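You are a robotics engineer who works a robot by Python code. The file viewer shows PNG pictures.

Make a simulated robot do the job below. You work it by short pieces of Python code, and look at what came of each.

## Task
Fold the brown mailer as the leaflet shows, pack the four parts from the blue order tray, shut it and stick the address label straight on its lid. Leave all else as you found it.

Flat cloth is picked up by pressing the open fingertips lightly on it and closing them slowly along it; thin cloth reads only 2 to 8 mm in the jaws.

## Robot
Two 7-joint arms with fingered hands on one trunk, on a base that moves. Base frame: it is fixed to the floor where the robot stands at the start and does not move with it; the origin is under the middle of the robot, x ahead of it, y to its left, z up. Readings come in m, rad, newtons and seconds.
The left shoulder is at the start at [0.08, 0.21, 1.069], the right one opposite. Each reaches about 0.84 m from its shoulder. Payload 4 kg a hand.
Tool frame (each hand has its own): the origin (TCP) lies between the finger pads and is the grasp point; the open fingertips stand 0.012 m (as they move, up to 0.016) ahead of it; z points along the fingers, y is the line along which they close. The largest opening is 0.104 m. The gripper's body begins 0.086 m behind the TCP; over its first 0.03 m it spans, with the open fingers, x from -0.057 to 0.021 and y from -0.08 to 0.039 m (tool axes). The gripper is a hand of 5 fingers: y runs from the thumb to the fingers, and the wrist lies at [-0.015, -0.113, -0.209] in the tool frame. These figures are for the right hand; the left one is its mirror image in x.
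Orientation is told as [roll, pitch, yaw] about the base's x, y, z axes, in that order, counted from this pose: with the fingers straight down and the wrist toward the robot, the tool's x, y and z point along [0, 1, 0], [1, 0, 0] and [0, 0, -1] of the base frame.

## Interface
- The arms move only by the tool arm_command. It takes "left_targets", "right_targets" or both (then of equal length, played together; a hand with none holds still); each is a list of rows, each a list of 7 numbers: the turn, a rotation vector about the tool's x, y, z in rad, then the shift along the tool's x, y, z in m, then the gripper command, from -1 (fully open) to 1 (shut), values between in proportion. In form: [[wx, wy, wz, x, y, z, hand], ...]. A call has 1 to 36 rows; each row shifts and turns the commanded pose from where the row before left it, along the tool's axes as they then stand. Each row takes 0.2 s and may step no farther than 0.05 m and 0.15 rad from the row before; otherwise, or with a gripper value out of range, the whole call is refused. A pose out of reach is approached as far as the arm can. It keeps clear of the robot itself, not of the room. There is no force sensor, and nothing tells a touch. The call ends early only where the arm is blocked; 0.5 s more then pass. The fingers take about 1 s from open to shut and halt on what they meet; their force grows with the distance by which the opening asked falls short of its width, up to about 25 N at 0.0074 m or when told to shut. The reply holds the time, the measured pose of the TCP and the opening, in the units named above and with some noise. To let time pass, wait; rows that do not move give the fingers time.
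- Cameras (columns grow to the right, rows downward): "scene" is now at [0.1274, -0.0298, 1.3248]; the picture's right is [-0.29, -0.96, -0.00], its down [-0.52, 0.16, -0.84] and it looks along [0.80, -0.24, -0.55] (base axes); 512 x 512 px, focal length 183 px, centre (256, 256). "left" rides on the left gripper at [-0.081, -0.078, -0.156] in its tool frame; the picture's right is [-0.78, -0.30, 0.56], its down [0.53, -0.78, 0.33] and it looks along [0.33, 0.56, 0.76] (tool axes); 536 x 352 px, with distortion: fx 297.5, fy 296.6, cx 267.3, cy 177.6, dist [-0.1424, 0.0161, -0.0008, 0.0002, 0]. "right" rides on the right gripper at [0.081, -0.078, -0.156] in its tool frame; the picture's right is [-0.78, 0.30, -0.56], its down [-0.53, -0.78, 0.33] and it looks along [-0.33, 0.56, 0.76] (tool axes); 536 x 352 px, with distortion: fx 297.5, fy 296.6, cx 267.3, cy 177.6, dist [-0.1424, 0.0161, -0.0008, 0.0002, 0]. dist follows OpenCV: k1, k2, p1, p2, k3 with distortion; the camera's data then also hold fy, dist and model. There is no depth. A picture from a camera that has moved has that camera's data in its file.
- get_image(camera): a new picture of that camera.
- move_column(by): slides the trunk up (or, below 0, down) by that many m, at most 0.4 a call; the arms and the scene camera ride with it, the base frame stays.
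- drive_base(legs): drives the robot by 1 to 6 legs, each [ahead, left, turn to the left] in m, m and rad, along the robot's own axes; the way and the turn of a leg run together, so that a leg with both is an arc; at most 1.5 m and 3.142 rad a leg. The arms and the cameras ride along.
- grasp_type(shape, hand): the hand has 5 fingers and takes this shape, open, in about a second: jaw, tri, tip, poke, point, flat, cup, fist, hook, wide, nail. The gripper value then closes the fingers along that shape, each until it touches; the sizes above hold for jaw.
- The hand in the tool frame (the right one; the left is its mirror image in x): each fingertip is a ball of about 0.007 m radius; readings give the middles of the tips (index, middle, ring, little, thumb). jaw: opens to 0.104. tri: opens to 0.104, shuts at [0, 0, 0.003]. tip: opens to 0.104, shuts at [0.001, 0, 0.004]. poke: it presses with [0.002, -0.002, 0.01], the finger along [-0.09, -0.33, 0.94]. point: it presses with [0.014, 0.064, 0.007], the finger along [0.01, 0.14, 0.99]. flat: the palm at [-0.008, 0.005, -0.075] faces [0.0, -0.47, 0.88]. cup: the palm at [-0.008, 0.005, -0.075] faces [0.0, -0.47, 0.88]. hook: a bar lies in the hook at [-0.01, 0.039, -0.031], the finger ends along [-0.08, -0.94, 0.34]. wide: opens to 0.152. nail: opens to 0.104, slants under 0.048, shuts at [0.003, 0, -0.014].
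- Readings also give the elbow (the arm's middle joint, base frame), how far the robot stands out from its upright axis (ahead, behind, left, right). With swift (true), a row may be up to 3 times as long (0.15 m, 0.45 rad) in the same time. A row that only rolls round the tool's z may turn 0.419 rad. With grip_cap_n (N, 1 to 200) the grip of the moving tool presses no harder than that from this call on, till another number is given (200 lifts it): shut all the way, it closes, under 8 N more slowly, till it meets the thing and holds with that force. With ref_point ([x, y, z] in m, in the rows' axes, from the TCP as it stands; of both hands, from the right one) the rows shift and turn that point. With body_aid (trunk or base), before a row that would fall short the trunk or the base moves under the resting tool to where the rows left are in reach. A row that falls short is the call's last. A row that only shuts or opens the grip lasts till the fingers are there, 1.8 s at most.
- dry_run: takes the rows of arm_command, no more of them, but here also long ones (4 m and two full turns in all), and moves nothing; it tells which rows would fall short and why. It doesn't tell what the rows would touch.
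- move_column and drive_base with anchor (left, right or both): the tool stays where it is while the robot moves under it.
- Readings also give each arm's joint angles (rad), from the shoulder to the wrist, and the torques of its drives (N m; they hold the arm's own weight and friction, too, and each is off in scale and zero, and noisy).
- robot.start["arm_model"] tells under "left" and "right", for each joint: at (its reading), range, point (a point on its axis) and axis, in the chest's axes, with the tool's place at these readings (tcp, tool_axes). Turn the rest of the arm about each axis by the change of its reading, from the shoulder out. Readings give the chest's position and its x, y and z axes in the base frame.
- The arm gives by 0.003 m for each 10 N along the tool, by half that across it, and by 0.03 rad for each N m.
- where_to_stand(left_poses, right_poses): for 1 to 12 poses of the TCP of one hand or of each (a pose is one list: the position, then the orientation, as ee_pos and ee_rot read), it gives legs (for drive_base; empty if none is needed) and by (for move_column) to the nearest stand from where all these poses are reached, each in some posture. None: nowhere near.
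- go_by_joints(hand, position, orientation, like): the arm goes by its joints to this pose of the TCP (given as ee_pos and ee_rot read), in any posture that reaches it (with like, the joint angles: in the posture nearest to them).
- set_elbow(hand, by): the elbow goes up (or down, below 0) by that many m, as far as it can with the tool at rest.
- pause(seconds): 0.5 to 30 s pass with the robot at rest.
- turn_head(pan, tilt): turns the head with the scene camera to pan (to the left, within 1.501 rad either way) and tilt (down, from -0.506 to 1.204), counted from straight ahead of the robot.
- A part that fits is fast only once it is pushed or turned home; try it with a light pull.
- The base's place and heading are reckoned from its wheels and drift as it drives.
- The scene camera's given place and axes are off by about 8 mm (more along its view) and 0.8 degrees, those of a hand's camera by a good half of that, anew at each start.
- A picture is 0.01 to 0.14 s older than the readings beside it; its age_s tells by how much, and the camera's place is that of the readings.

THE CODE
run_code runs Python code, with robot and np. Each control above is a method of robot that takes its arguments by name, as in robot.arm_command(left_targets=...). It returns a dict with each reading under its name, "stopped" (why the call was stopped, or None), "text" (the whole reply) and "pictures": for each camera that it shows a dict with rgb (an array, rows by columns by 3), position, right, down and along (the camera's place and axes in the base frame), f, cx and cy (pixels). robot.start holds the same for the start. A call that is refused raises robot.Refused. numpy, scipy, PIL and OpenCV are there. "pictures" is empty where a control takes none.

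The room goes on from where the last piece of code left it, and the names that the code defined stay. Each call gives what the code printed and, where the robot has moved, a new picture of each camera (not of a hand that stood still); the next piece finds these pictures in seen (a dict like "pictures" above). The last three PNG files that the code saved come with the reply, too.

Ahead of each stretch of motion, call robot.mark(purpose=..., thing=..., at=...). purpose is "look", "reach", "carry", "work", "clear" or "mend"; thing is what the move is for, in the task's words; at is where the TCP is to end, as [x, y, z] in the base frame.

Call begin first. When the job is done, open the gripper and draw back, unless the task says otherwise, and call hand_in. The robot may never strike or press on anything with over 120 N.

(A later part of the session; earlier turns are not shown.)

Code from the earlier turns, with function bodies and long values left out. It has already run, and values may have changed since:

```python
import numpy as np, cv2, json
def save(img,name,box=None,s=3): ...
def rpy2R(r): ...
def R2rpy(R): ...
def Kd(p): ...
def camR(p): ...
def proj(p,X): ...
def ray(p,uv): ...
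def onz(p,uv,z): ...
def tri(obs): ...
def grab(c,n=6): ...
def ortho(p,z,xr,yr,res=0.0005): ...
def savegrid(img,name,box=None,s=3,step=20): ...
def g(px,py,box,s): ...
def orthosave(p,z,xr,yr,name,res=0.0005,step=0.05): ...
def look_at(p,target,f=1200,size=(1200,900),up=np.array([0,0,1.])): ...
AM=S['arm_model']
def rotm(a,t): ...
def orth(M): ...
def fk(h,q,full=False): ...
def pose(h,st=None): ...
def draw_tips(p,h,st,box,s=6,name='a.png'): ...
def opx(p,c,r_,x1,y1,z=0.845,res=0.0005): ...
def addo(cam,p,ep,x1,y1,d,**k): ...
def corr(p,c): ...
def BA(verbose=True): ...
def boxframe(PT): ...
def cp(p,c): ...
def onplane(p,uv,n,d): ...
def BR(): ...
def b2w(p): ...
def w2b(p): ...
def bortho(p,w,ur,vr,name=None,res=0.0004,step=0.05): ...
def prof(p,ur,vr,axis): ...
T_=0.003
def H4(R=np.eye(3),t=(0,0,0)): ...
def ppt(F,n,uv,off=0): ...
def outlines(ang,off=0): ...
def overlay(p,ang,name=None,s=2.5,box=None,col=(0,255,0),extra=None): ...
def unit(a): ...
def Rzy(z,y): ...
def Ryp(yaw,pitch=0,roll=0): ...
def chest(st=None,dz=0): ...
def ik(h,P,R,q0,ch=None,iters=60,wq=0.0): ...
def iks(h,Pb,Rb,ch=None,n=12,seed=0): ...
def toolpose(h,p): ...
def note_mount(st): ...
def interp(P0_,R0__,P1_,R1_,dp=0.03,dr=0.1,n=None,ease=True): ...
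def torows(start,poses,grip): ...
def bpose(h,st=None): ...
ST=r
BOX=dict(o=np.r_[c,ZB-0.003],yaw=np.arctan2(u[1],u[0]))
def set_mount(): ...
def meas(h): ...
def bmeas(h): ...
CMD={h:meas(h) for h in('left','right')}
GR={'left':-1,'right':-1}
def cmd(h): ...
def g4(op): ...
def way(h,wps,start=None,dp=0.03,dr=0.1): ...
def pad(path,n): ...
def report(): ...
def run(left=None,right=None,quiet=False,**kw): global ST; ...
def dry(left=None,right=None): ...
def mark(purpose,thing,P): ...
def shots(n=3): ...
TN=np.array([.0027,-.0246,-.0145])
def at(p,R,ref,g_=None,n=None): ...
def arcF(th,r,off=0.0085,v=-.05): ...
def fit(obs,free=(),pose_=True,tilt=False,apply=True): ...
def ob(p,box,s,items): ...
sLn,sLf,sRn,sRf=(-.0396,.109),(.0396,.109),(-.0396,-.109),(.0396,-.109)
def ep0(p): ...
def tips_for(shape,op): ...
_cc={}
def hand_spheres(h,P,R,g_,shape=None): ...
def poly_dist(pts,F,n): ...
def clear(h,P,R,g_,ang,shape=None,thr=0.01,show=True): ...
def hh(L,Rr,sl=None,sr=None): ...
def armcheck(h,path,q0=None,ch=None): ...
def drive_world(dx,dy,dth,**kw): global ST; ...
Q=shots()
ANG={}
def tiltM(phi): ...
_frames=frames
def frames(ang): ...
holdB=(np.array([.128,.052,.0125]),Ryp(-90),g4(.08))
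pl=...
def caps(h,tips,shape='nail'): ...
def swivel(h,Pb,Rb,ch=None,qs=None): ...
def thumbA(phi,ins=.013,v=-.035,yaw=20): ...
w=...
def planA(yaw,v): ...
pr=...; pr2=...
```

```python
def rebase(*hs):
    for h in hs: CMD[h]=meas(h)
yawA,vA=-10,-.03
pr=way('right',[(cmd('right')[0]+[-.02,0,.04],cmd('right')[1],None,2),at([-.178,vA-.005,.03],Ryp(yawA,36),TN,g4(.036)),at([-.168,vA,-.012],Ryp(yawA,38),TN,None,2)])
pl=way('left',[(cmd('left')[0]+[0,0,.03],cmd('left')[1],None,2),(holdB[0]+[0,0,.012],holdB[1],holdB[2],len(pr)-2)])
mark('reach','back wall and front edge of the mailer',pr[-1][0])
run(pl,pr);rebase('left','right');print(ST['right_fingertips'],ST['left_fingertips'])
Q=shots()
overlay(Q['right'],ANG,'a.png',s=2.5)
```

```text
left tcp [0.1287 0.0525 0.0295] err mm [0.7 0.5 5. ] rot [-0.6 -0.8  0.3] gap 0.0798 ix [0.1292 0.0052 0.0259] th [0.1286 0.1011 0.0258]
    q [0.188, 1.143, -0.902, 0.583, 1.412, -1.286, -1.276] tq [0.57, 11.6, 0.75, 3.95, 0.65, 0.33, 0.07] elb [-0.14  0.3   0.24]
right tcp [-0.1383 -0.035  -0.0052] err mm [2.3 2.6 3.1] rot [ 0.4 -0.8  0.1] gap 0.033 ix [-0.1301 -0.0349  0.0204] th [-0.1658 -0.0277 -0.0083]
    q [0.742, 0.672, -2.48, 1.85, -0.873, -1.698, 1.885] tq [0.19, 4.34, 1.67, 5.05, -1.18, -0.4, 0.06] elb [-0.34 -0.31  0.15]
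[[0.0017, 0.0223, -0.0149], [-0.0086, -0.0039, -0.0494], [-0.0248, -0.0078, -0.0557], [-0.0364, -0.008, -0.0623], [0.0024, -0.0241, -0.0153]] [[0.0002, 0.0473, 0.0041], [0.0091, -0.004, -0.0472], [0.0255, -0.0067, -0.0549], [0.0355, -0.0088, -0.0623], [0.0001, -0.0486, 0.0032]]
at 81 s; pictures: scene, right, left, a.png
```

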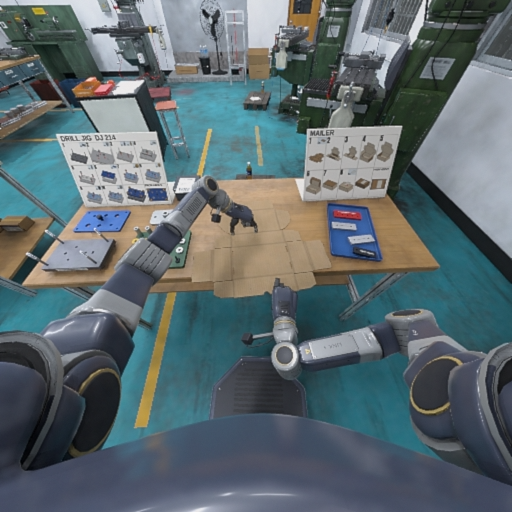

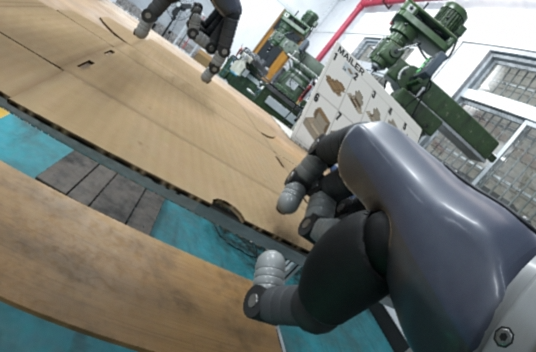

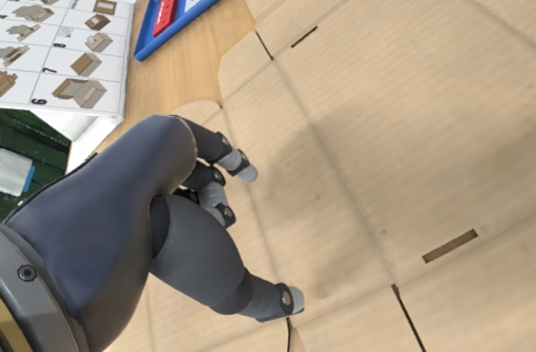

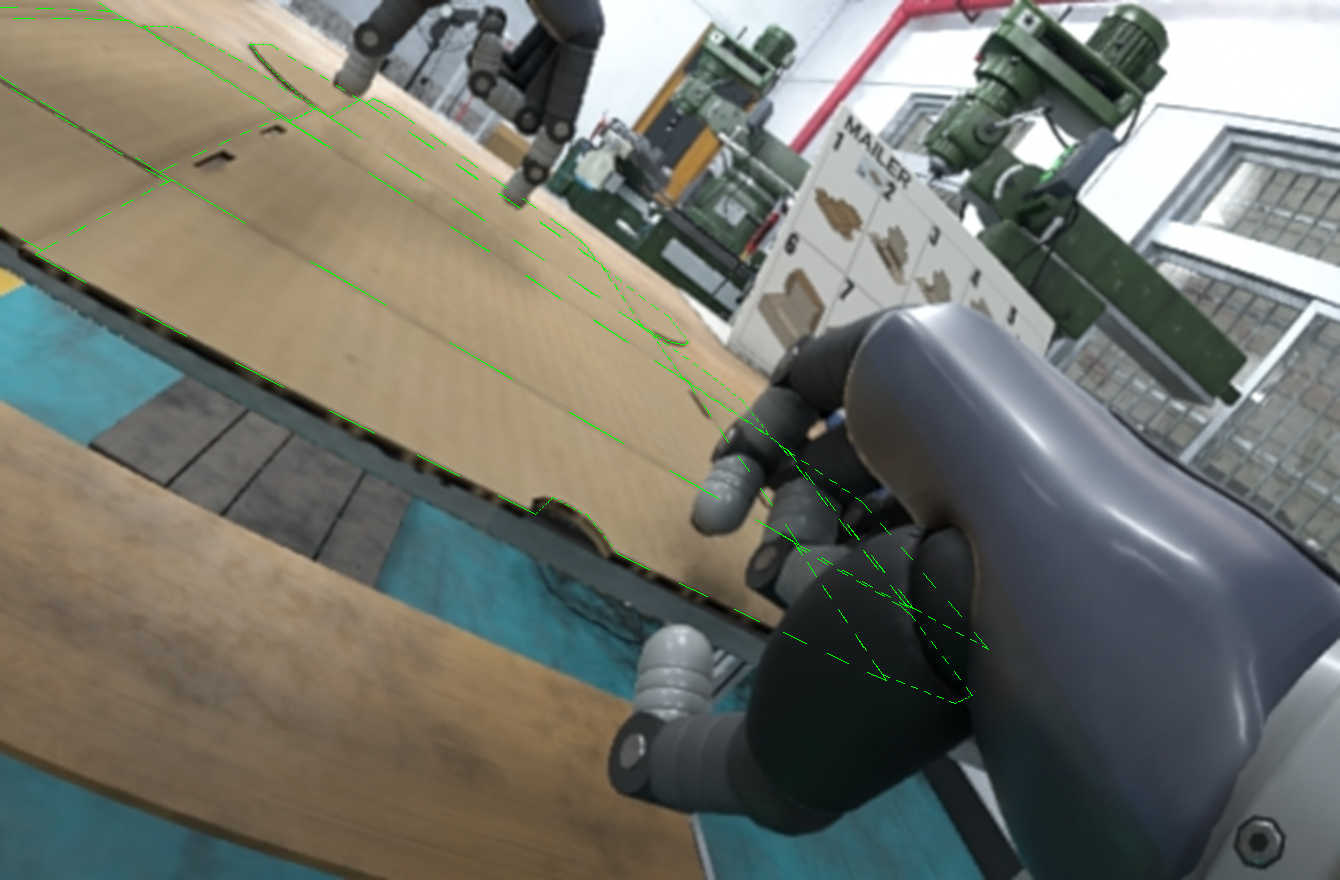

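```python
holdB=(np.array([.128,.052,.010]),Ryp(-90),g4(.08))
TN=np.array([.0025,-.0245,-.015])
pr=way('right',[at([-.160,vA,-.012],Ryp(yawA,38),TN,None,1),at([-.134,vA,-.0115],Ryp(yawA,38),TN,None,2)])+[thumbA(p,v=vA,yaw=yawA) for p in np.arange(0,31,5)]
pl=way('left',[(*holdB,3)])
mark('work','back crease of the mailer',pr[-1][0])
run(pl,pr);print(ST['right_fingertips'],ST['left_fingertips'])
Q=shots()
ANG={'tilt':30,'B':30}
overlay(Q['right'],ANG,'a.png',s=2.5);overlay(Q['left'],ANG,'b.png',s=2.5);overlay(Q['scene'],ANG,'c.png',s=5,box=(150,160,370,340))
```

```text
left tcp [0.1294 0.0531 0.016 ] err mm [1.4 1.1 6. ] rot [-0.3 -0.4 -0.3] gap 0.0793 ix [0.1294 0.0058 0.0121] th [0.1297 0.1017 0.0126]
    q [0.154, 1.145, -0.89, 0.499, 1.419, -1.276, -1.335] tq [-0.47, 8.73, -0.33, 1.97, -0.1, 0.14, -0.07] elb [-0.13  0.29  0.24]
right tcp [-0.0807 -0.0354  0.0933] err mm [ 1.2  2.  -0.4] rot [-0.2 -0.   0.2] gap 0.0358 ix [-0.0625 -0.0359  0.1162] th [-0.1093 -0.0287  0.097 ]
    q [0.611, 0.756, -1.799, 2.105, -0.295, -1.649, 1.339] tq [0.72, 6.4, 2.94, 4.0, -1.46, 0.47, 0.16] elb [-0.32 -0.3   0.16]
[[0.0026, 0.0255, -0.014], [-0.0091, -0.0043, -0.047], [-0.0248, -0.0078, -0.0557], [-0.0364, -0.0084, -0.0618], [0.0017, -0.0256, -0.0149]] [[0.0002, 0.0473, 0.0041], [0.0091, -0.004, -0.0472], [0.0255, -0.0067, -0.0549], [0.0355, -0.0088, -0.0623], [0.0001, -0.0486, 0.0032]]
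at 83 s; pictures: scene, right, left, a.png, b.png, c.png
```

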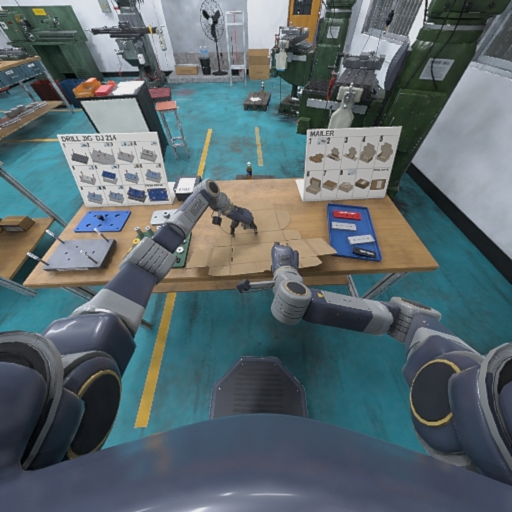

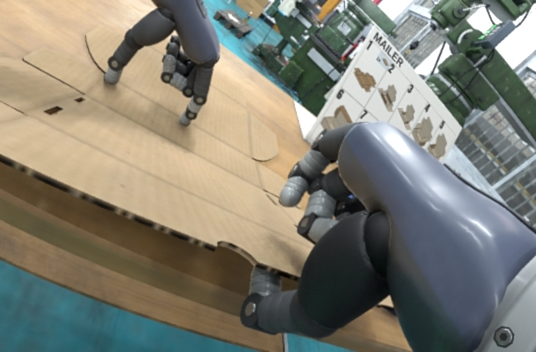

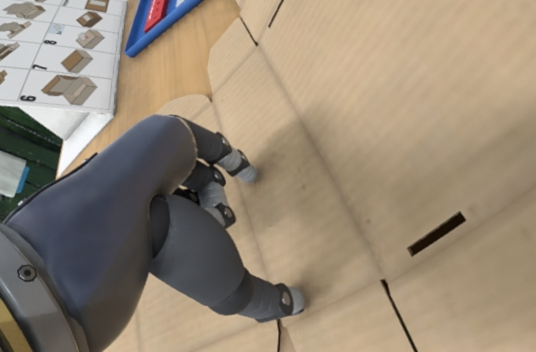

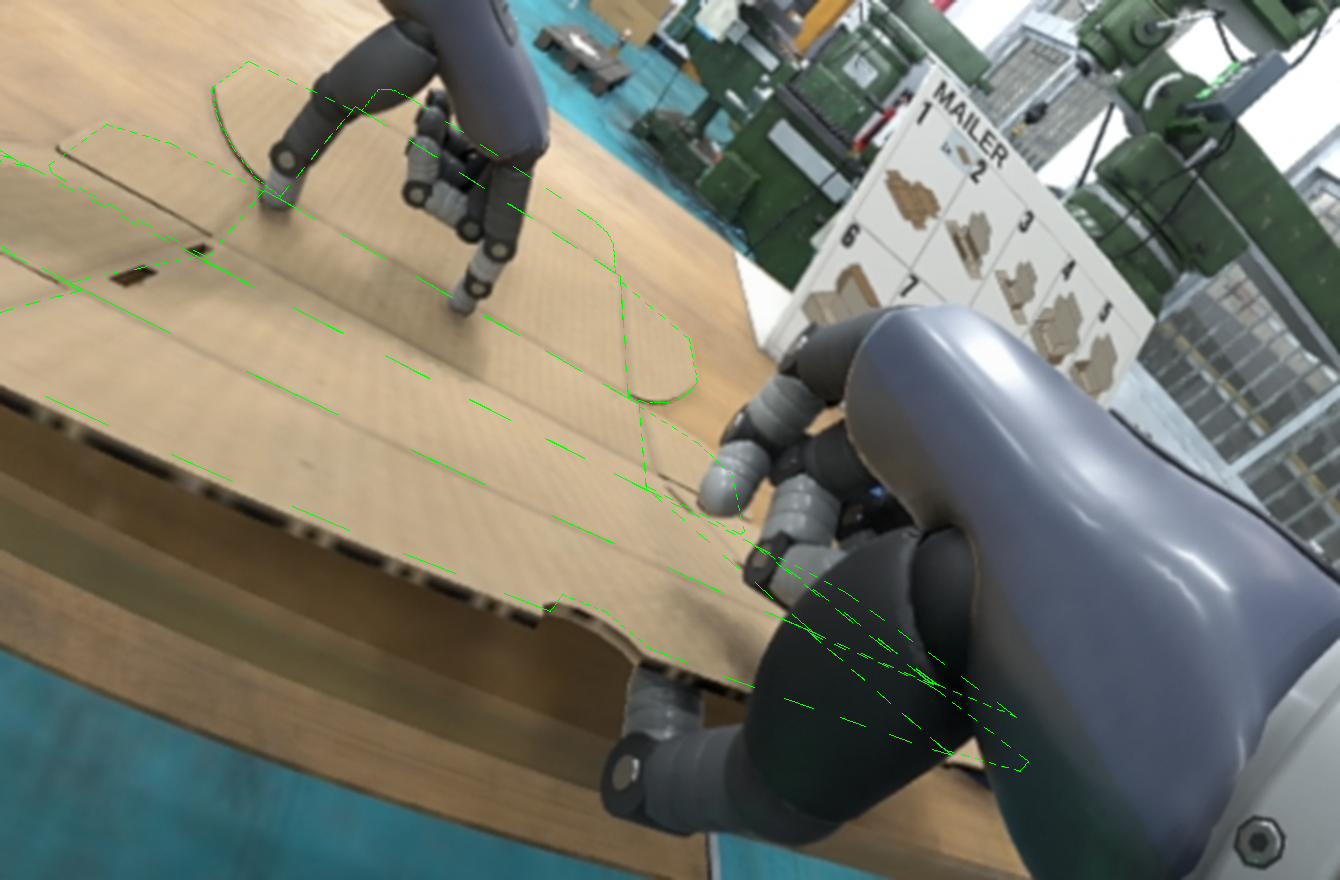

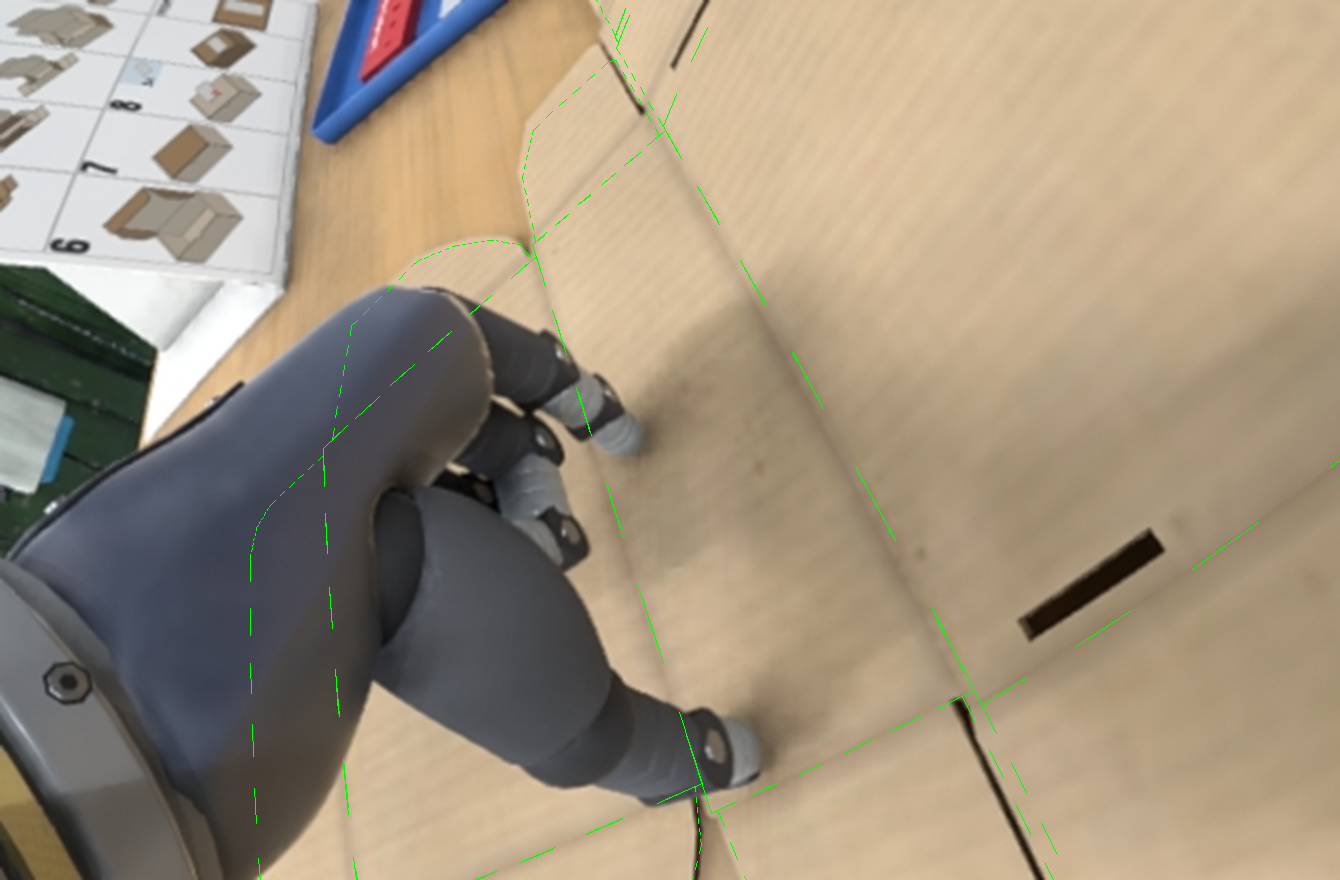

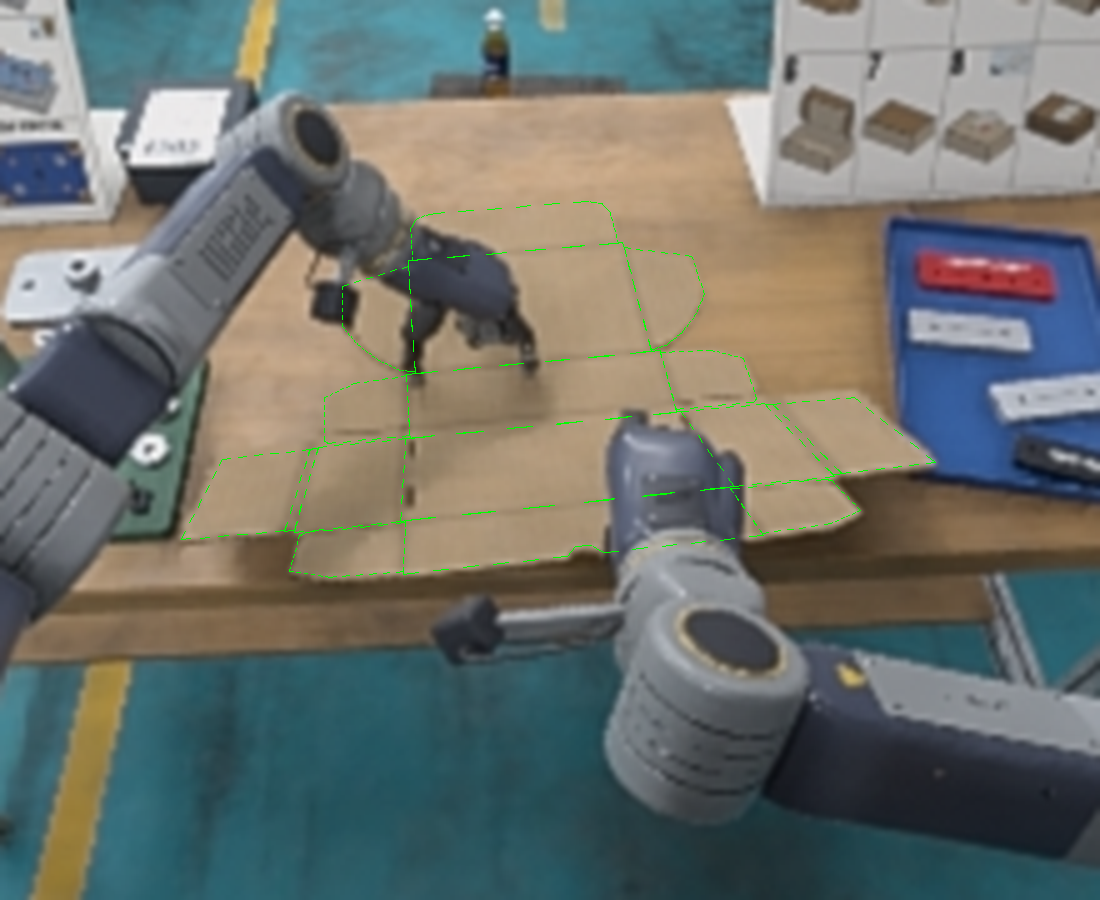

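```python
o=ob(Q['right'],(0,0),2.5,[((133,275),'base',sLn,0),((199,249),'base',sLf,0),((211,234),'B',(.0775,.112)),((59,149),'eBL',(.0775,.179)),((541,617),'F',(-.146,.011)),((213,90),'dL',(.21,.167)),((631,397),'lid',(.1475,-.1044))])+ob(Q['left'],(0,0),2.5,[((1092,585),'base',sLf,0),((958,700),'base',(.076,.112)),((643,111),'base',(.076,-.112)),((697,795),'lid',(.1475,.1044)),((533,256),'lid',(.1475,-.1044))])+ob(Q['scene'],(150,160),5,[((936,462),'IR',(-.0685,-.263)),((181,539),'IL',(-.0685,.263)),((291,572),'eFL',(-.1275,.1825)),((861,511),'eFR',(-.1275,-.1825)),((600,201),'tuck',(.357,-.085))])
fit(o,['B','lid','F'],tilt=True,apply=False)
```

```text
shift mm (box) [0.  1.4 7.1] dyaw -0.27 tilt [-0.5 -3.4] {'B': np.float64(17.2), 'lid': np.float64(9.0), 'F': np.float64(1.9)} res [-1.4 -0.6 -0.2  0.3  1.6  0.1 -0.8 -0.   1.4  0.7 -1.  -0.5 -0.4 -0.8
  0.2  3.1 -1.1 -1.1  0.6  0.5  0.2 -2.7 -0.4 -0.2  0.5 -0.1 -1.   0.4
 -1.3  0.6  0.1  0.5 -1.4  0.1]
at 83 s; pictures: none, as the robot has not moved
```

```python
pr=[thumbA(p,v=vA,yaw=yawA,ins=.012) for p in np.arange(35,61,5)]
pl=way('left',[(holdB[0]+[0,0,-.005],holdB[1],None,2)])
mark('work','back crease of the mailer',pr[-1][0])
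run(pl,pr);print(ST['right_fingertips'],ST['left_fingertips'])
Q=shots()
ANG={'tilt':57,'B':50,'lid':8,'F':3}
overlay(Q['right'],ANG,'a.png',s=2.5);overlay(Q['left'],ANG,'b.png',s=2.5);overlay(Q['scene'],ANG,'c.png',s=5,box=(150,160,370,340))
```

```text
left tcp [0.1295 0.0527 0.0135] err mm [1.5 0.7 8.5] rot [-0.5 -0.3 -0.2] gap 0.0808 ix [0.1286 0.0046 0.0093] th [0.1298 0.1013 0.0099]
    q [0.148, 1.147, -0.885, 0.487, 1.421, -1.272, -1.342] tq [-1.41, 5.92, -1.54, 0.91, -0.52, 0.48, -0.2] elb [-0.13  0.29  0.24]
right tcp [-0.0133 -0.0345  0.1668] err mm [-1.7  2.5  0.4] rot [-0.3  0.2  0.3] gap 0.0359 ix [ 0.0102 -0.0358  0.1842] th [-0.0411 -0.029   0.1785]
    q [0.304, 1.018, -1.152, 1.857, 0.311, -1.773, 1.051] tq [0.77, 10.03, 3.59, 2.88, -1.14, 0.78, 0.12] elb [-0.24 -0.27  0.21]
[[0.0026, 0.0255, -0.014], [-0.0091, -0.0043, -0.047], [-0.0248, -0.0078, -0.0557], [-0.0364, -0.0084, -0.0618], [0.0007, -0.0265, -0.0154]] [[-0.0008, 0.0481, 0.0046], [0.0091, -0.004, -0.0472], [0.0255, -0.0067, -0.0549], [0.0355, -0.0088, -0.0623], [0.0001, -0.0486, 0.0032]]
at 85 s; pictures: scene, right, a.png, b.png, c.png
```

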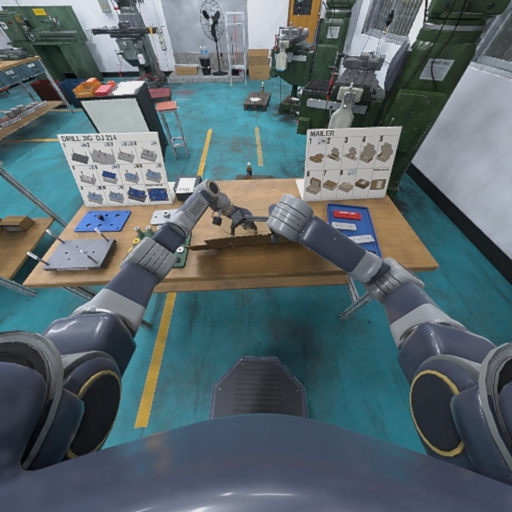

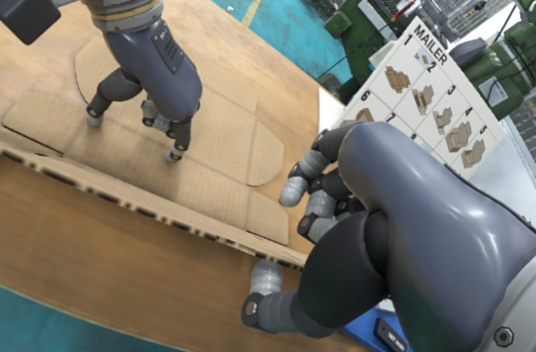

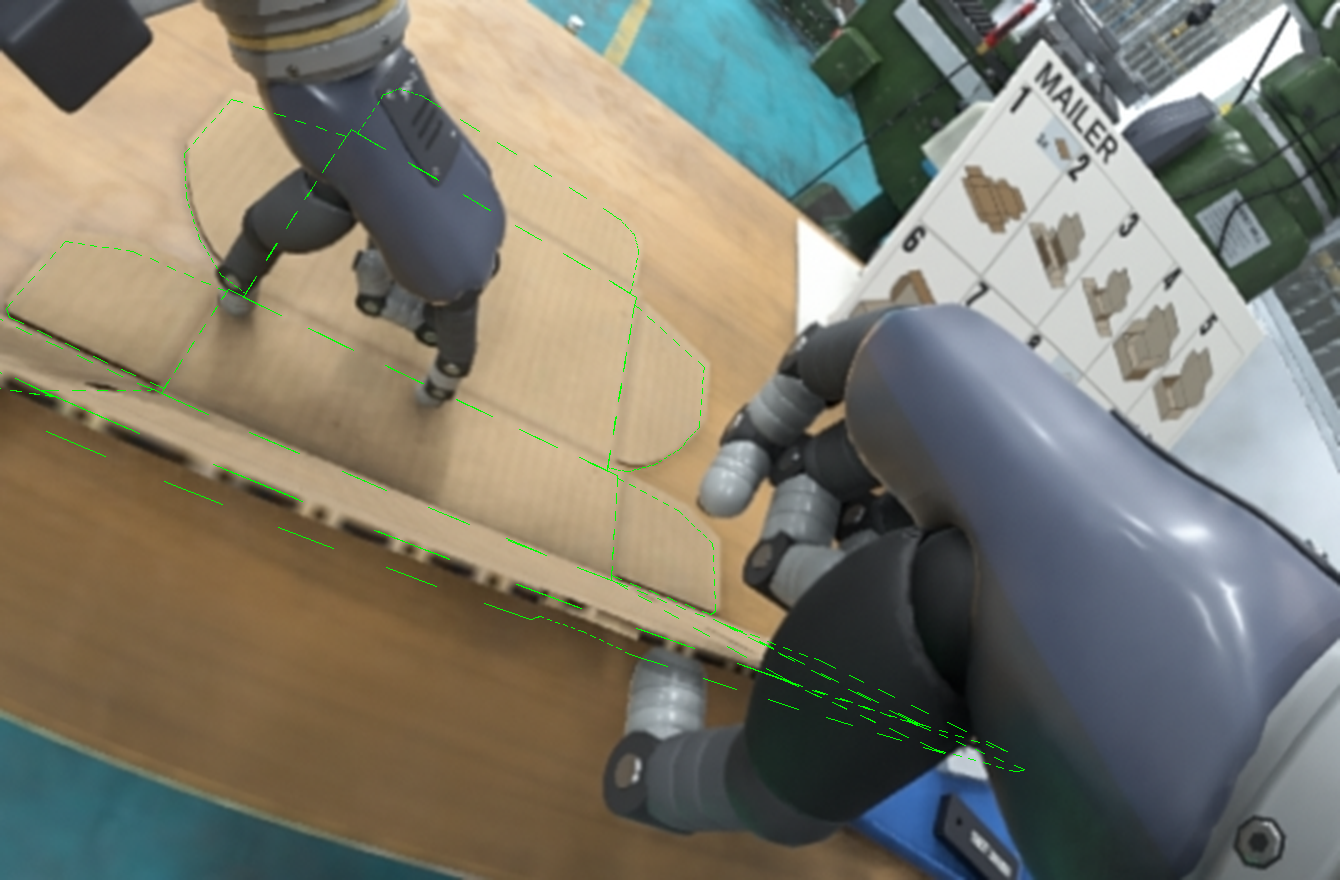

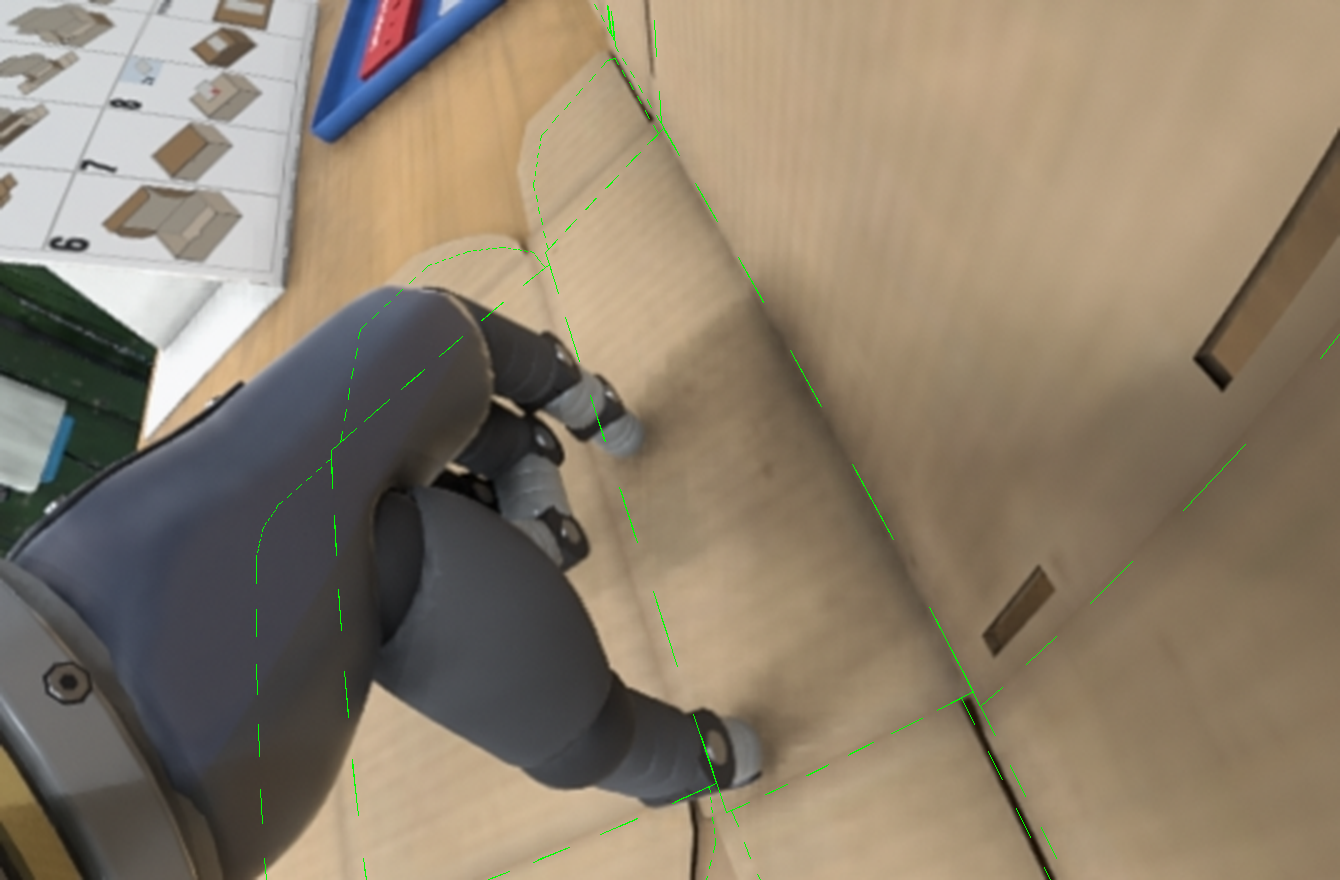

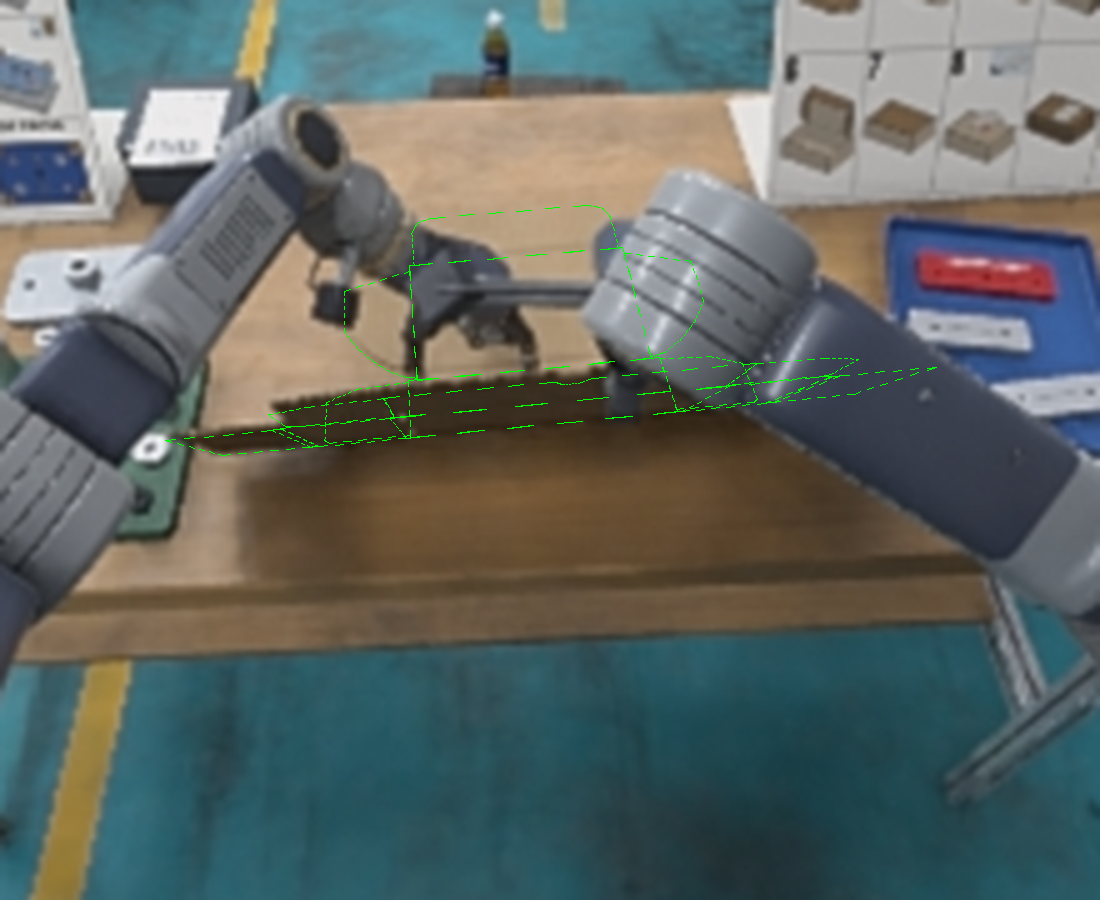

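```python
pr=[thumbA(p,v=vA,yaw=yawA,ins=.014) for p in (53,45,37,33,33,33,26,19,12,6,2)]
hB=cmd('left')
pl=way('left',[(holdB[0],holdB[1],None,3),([.122,.052,.04],holdB[1],None,1),([.085,.052,.075],holdB[1],None,2),([.03,.052,.075],holdB[1],None,3),([-.012,.052,.045],holdB[1],None,2)])
print(len(pl),len(pr),[hh(a,b) for a,b in zip(pl,pr)])
mark('work','back wall of the mailer',pr[-1][0])
run(pl,pr);print(ST['right_fingertips'],ST['left_fingertips'])
Q=shots()
ANG={'B':30,'lid':0,'F':1}
overlay(Q['right'],ANG,'a.png',s=2.5);overlay(Q['left'],ANG,'b.png',s=2.5);overlay(Q['scene'],ANG,'c.png',s=5,box=(150,160,370,340))
```

```text
11 11 [147, 150, 157, 156, 136, 118, 115, 107, 100, 86, 69]
left tcp [-0.0132  0.0525  0.0424] err mm [-1.2  0.5 -2.6] rot [ 0.  -0.2 -0.3] gap 0.0782 ix [-0.0137  0.005   0.0391] th [-0.0129  0.1011  0.0392]
    q [0.532, 0.855, -1.103, 1.412, 1.236, -1.36, -0.831] tq [0.13, 8.04, 2.12, 3.57, 0.49, 0.59, 0.02] elb [-0.2   0.37  0.17]
right tcp [-0.1033 -0.0376  0.0035] err mm [ 1.2 -0.2  0.5] rot [-0.1  0.  -0. ] gap 0.0365 ix [-0.0911 -0.0371  0.03  ] th [-1.331e-01 -3.160e-02 -1.000e-04]
    q [0.764, 0.674, -2.34, 1.843, -0.813, -1.567, 1.785] tq [0.13, 5.14, 2.58, 4.89, -1.21, -0.24, 0.07] elb [-0.35 -0.31  0.15]
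[[0.0026, 0.0255, -0.014], [-0.0091, -0.0043, -0.047], [-0.0248, -0.0078, -0.0557], [-0.0364, -0.0084, -0.0618], [0.0007, -0.0265, -0.0154]] [[-0.0002, 0.0475, 0.0033], [0.0091, -0.004, -0.0472], [0.0255, -0.0067, -0.0549], [0.0355, -0.0088, -0.0623], [0.0001, -0.0486, 0.0032]]
at 88 s; pictures: scene, right, left, a.png, b.png, c.png
```

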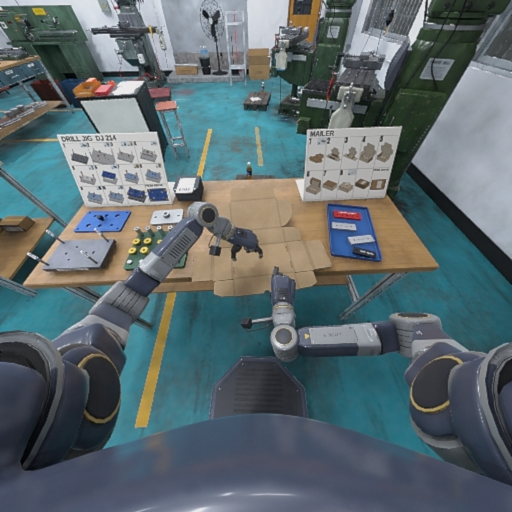

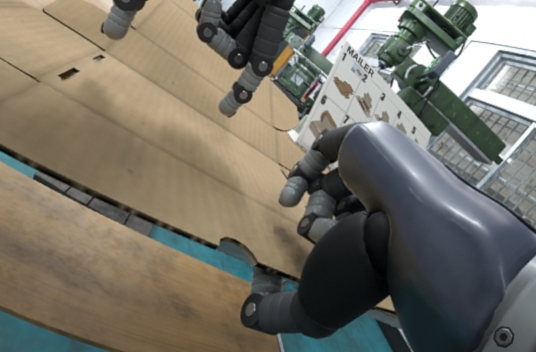

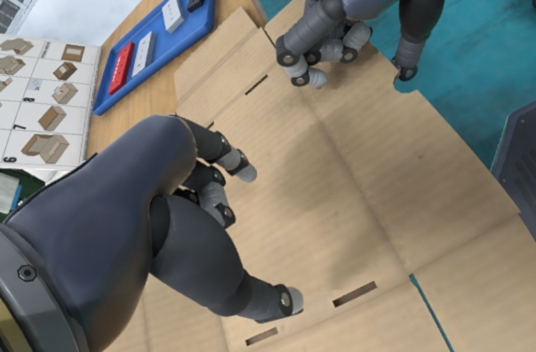

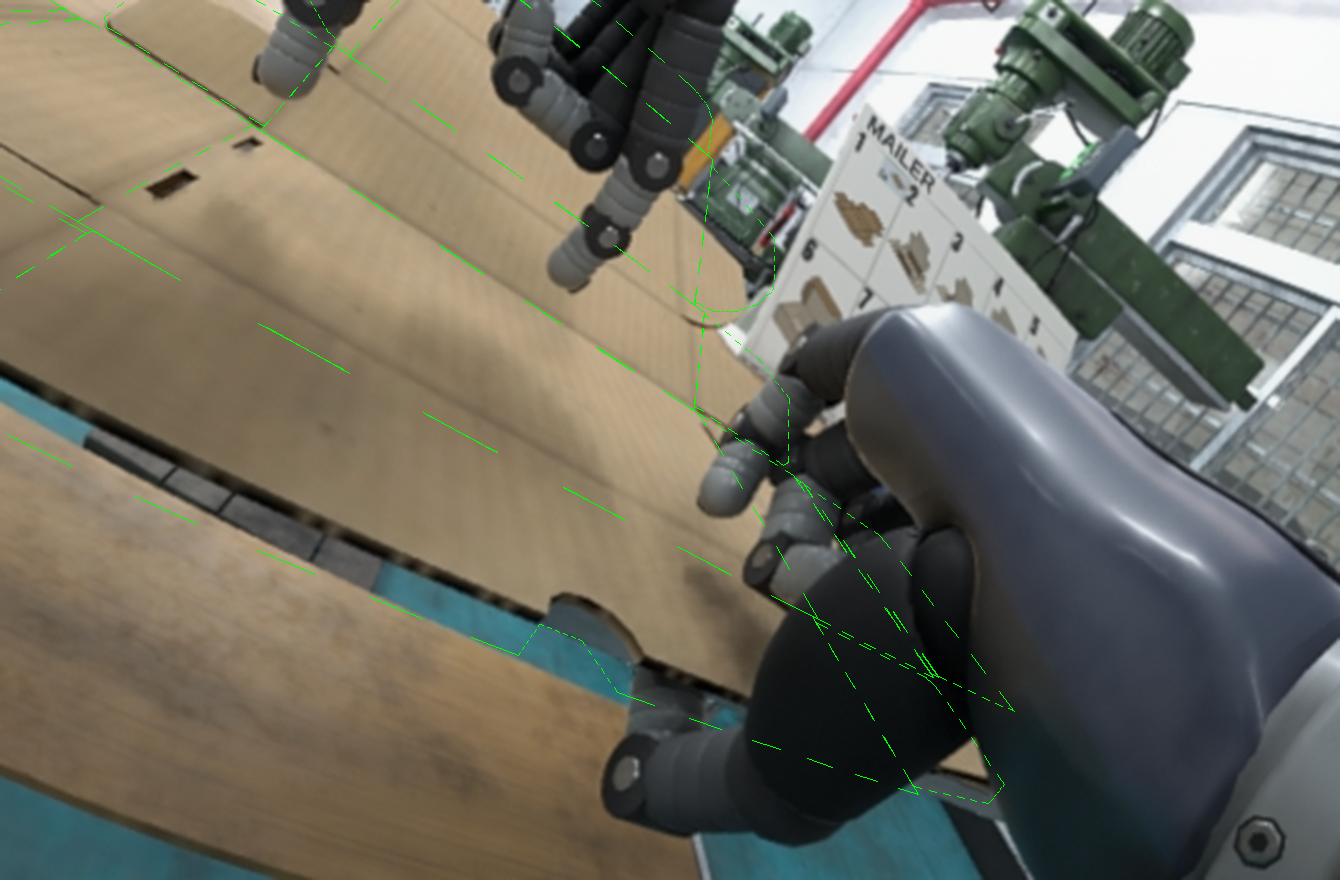

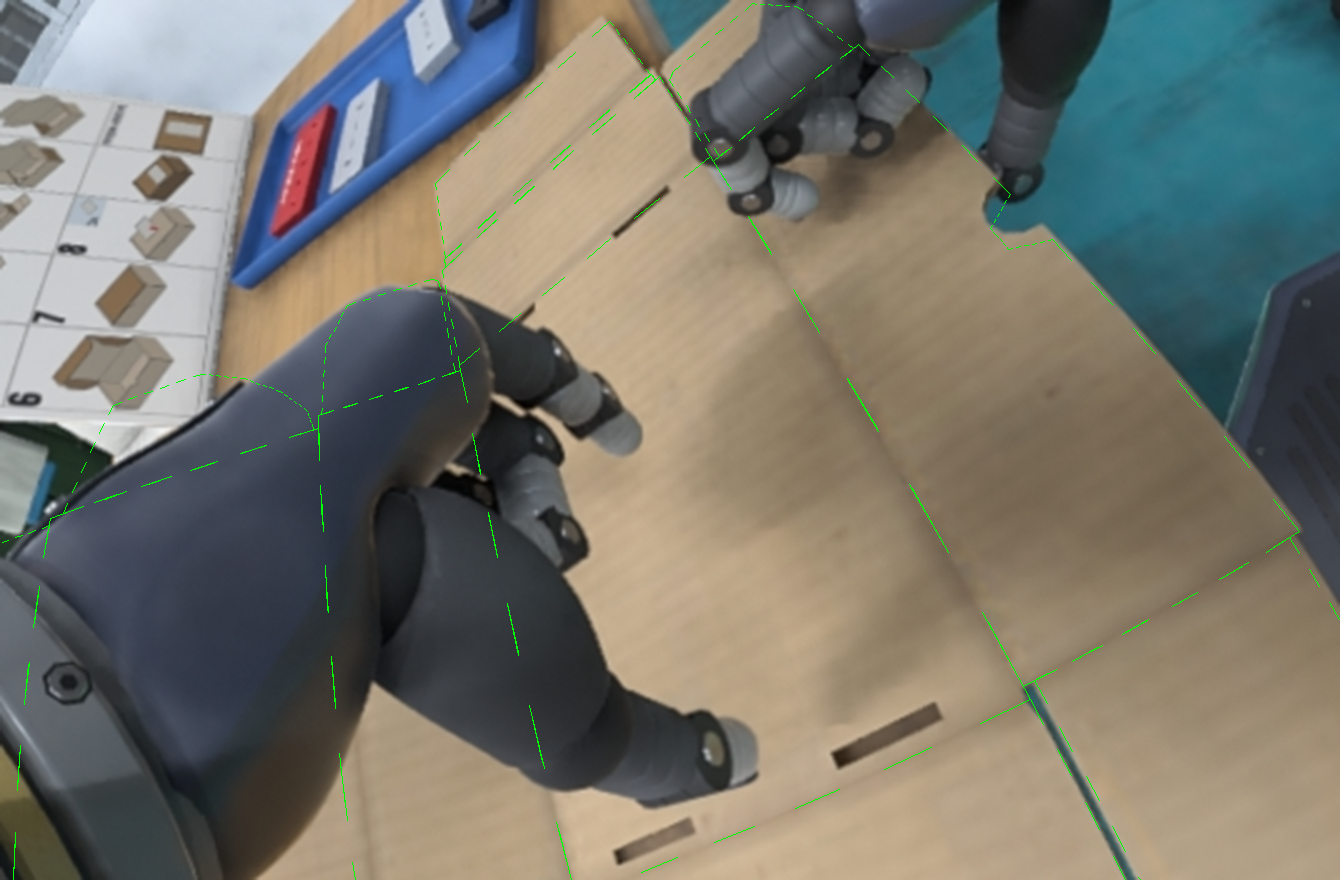

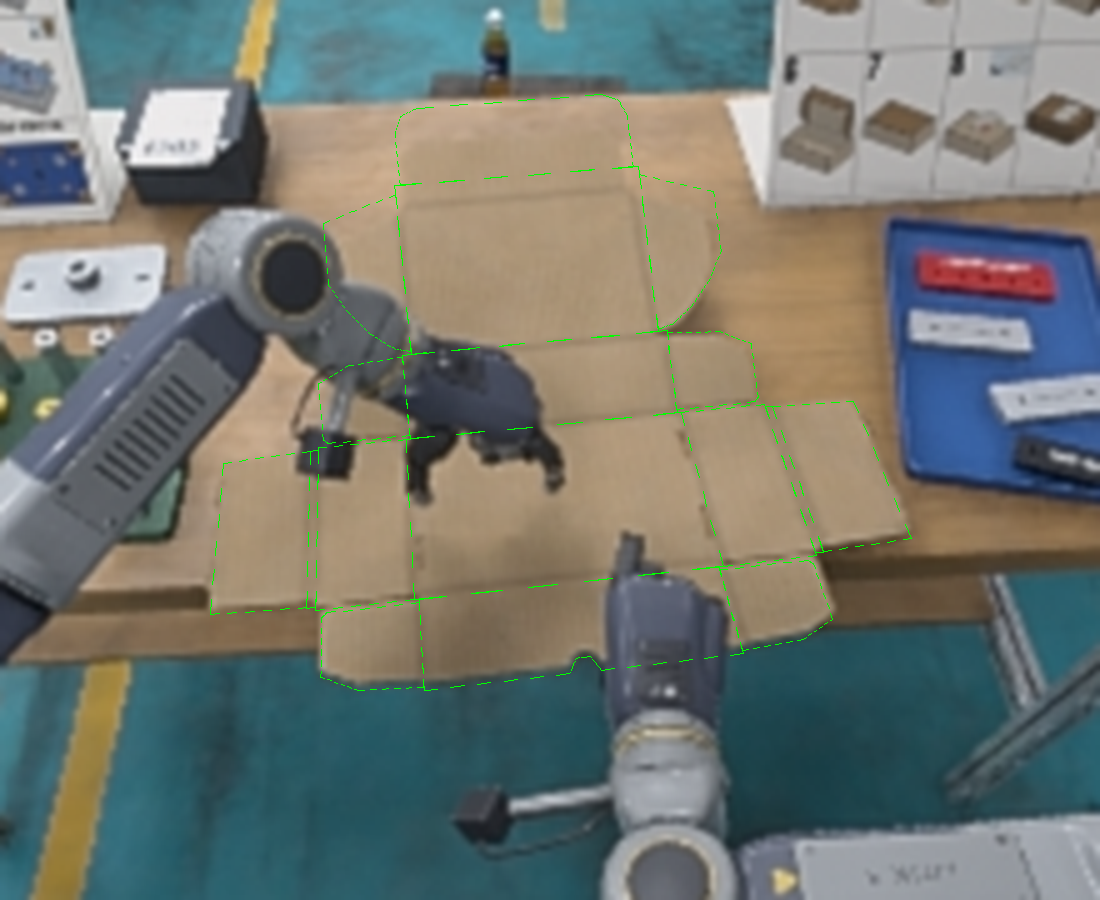

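```python
ANG={'B':22,'lid':0,'F':1}
o=ob(Q['right'],(0,0),2.5,[((172,184),'base',sLn,0),((246,145),'base',sLf,0),((261,126),'base',(.076,.112)),((101,204),'base',(-.076,.112)),((546,614),'F',(-.146,.011)),((683,316),'lid',(.1475,-.1044)),((338,71),'lid',(.1475,.1044)),((742,272),'dR',(.263,-.167))])+ob(Q['left'],(0,0),2.5,[((888,735),'base',sLn,0),((654,841),'base',sLf,0),((641,212),'base',sRn,0),((1028,686),'base',(-.076,.112)),((1045,226),'F',(-.146,.011)),((603,16),'IR',(-.0685,-.263))])+ob(Q['scene'],(150,160),5,[((402,207),'lid',(.2906,.1044)),((630,188),'lid',(.2906,-.1044))])
fit(o,['B','lid','F'],tilt=True,apply=True)
```

```text
shift mm (box) [0.1 0.3 2.5] dyaw -0.09 tilt [0.1 2. ] {'B': np.float64(22.0), 'lid': np.float64(-1.5), 'F': np.float64(1.6)} res [-1.3  0.4 -0.2  0.3  0.9  0.4  0.1 -0.4  0.6  0.9 -0.8 -0.8  1.2  0.6
 -1.1 -1.5 -0.2  1.3 -0.7  1.1  1.4  1.  -1.8 -0.7  0.8 -1.3  0.2 -1.
 -0.4  0.2  0.3  0.4]
at 88 s; pictures: none, as the robot has not moved
```

```python
rebase('left')
holdF=(np.array([-.010,.052,.0085]),Ryp(-90),g4(.08))
def thumbF(th,r=.058,v=-.04,yaw=-10):
    p=ppt(frames({'F':th}),'F',(-.0746-r,v),-.0085);return at(p,Ryp(yaw,np.interp(th,[0,90,130],[38,8,0])),TN,g4(.036))
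ths=[6,6,6]+list(np.arange(16,127,10))
pr=[thumbF(t,v=np.interp(t,[6,60],[-.031,-.04])) for t in ths];pr[0]=(*cmd('right'),GR['right']);pr[1]=pr[0]
pl=way('left',[(*holdF,3)])
for t,w in list(zip(ths,pr))[::2]+[(ths[-1],pr[-1])]:
    a={'F':t,'B':22};print(t,clear('right',*w,a,thr=.006),clear('left',*holdF,a,thr=.006),hh(holdF,w))
armcheck('right',pr)
```

```text
6 {'F': (0, [0, -25, -14])} {'base': (-5, [0, 47, 3]), 'table': (-2, [0, 47, 3])} 71
6 {'F': (1, [0, -25, -14])} {'base': (-5, [0, 47, 3]), 'table': (-2, [0, 47, 3])} 71
26 {'F': (1, [0, -25, -14])} {'base': (-5, [0, 47, 3]), 'table': (-2, [0, 47, 3])} 68
46 {'F': (1, [0, -25, -14])} {'base': (-5, [0, 47, 3]), 'table': (-2, [0, 47, 3])} 63
66 {'F': (1, [0, -25, -14])} {'base': (-5, [0, 47, 3]), 'table': (-2, [0, 47, 3])} 56
86 {'F': (1, [0, -25, -14])} {'base': (-5, [0, 47, 3]), 'table': (-2, [0, 47, 3])} 46
106 {'F': (1, [0, -25, -14])} {'base': (-5, [0, 47, 3]), 'table': (-2, [0, 47, 3])} 37
126 {'F': (0, [0, -25, -14])} {'base': (-5, [0, 47, 3]), 'table': (-2, [0, 47, 3])} 33
126 {'F': (0, [0, -25, -14])} {'base': (-5, [0, 47, 3]), 'table': (-2, [0, 47, 3])} 33
right ik err 0.0001 margin 0.21 elbow w 0.080 end q [ 0.2   0.46 -0.84  1.73 -0.08 -1.52  0.7 ]
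at 88 s; pictures: none, as the robot has not moved
```

```python
mark('work','front wall of the mailer',pr[-1][0])
run(pl,pr);print(ST['right_fingertips'],ST['left_fingertips'])
Q=shots()
ANG.update(F=124)
overlay(Q['right'],ANG,'a.png',s=2.5);overlay(Q['left'],ANG,'b.png',s=2.5)
```

```text
left tcp [-0.0107  0.0515  0.0131] err mm [-0.7 -0.5  4.6] rot [-0.4 -0.2  0.5] gap 0.0775 ix [-0.0106  0.006   0.009 ] th [-0.0116  0.0992  0.0102]
    q [0.532, 0.803, -1.114, 1.354, 1.21, -1.302, -0.894] tq [-0.57, 6.84, 0.35, 2.88, 0.14, 0.01, -0.01] elb [-0.21  0.37  0.16]
right tcp [-0.0231 -0.0462  0.0412] err mm [0.4 0.6 2.4] rot [-0.  -0.3  0.1] gap 0.0355 ix [ 0.0022 -0.048   0.0557] th [-0.048  -0.041   0.0554]
    q [0.48, 0.836, -1.424, 1.744, 0.25, -1.504, 1.108] tq [0.45, 8.95, 3.55, 3.81, -1.12, 0.9, 0.18] elb [-0.29 -0.29  0.17]
[[0.0026, 0.0255, -0.014], [-0.0091, -0.0043, -0.047], [-0.0248, -0.0078, -0.0557], [-0.0364, -0.0084, -0.0618], [0.0008, -0.0252, -0.0147]] [[-0.0003, 0.0454, 0.0044], [0.0091, -0.004, -0.0472], [0.0255, -0.0067, -0.0549], [0.0355, -0.0088, -0.0623], [-0.0006, -0.0478, 0.0025]]
at 92 s; pictures: scene, right, left, a.png, b.png
```

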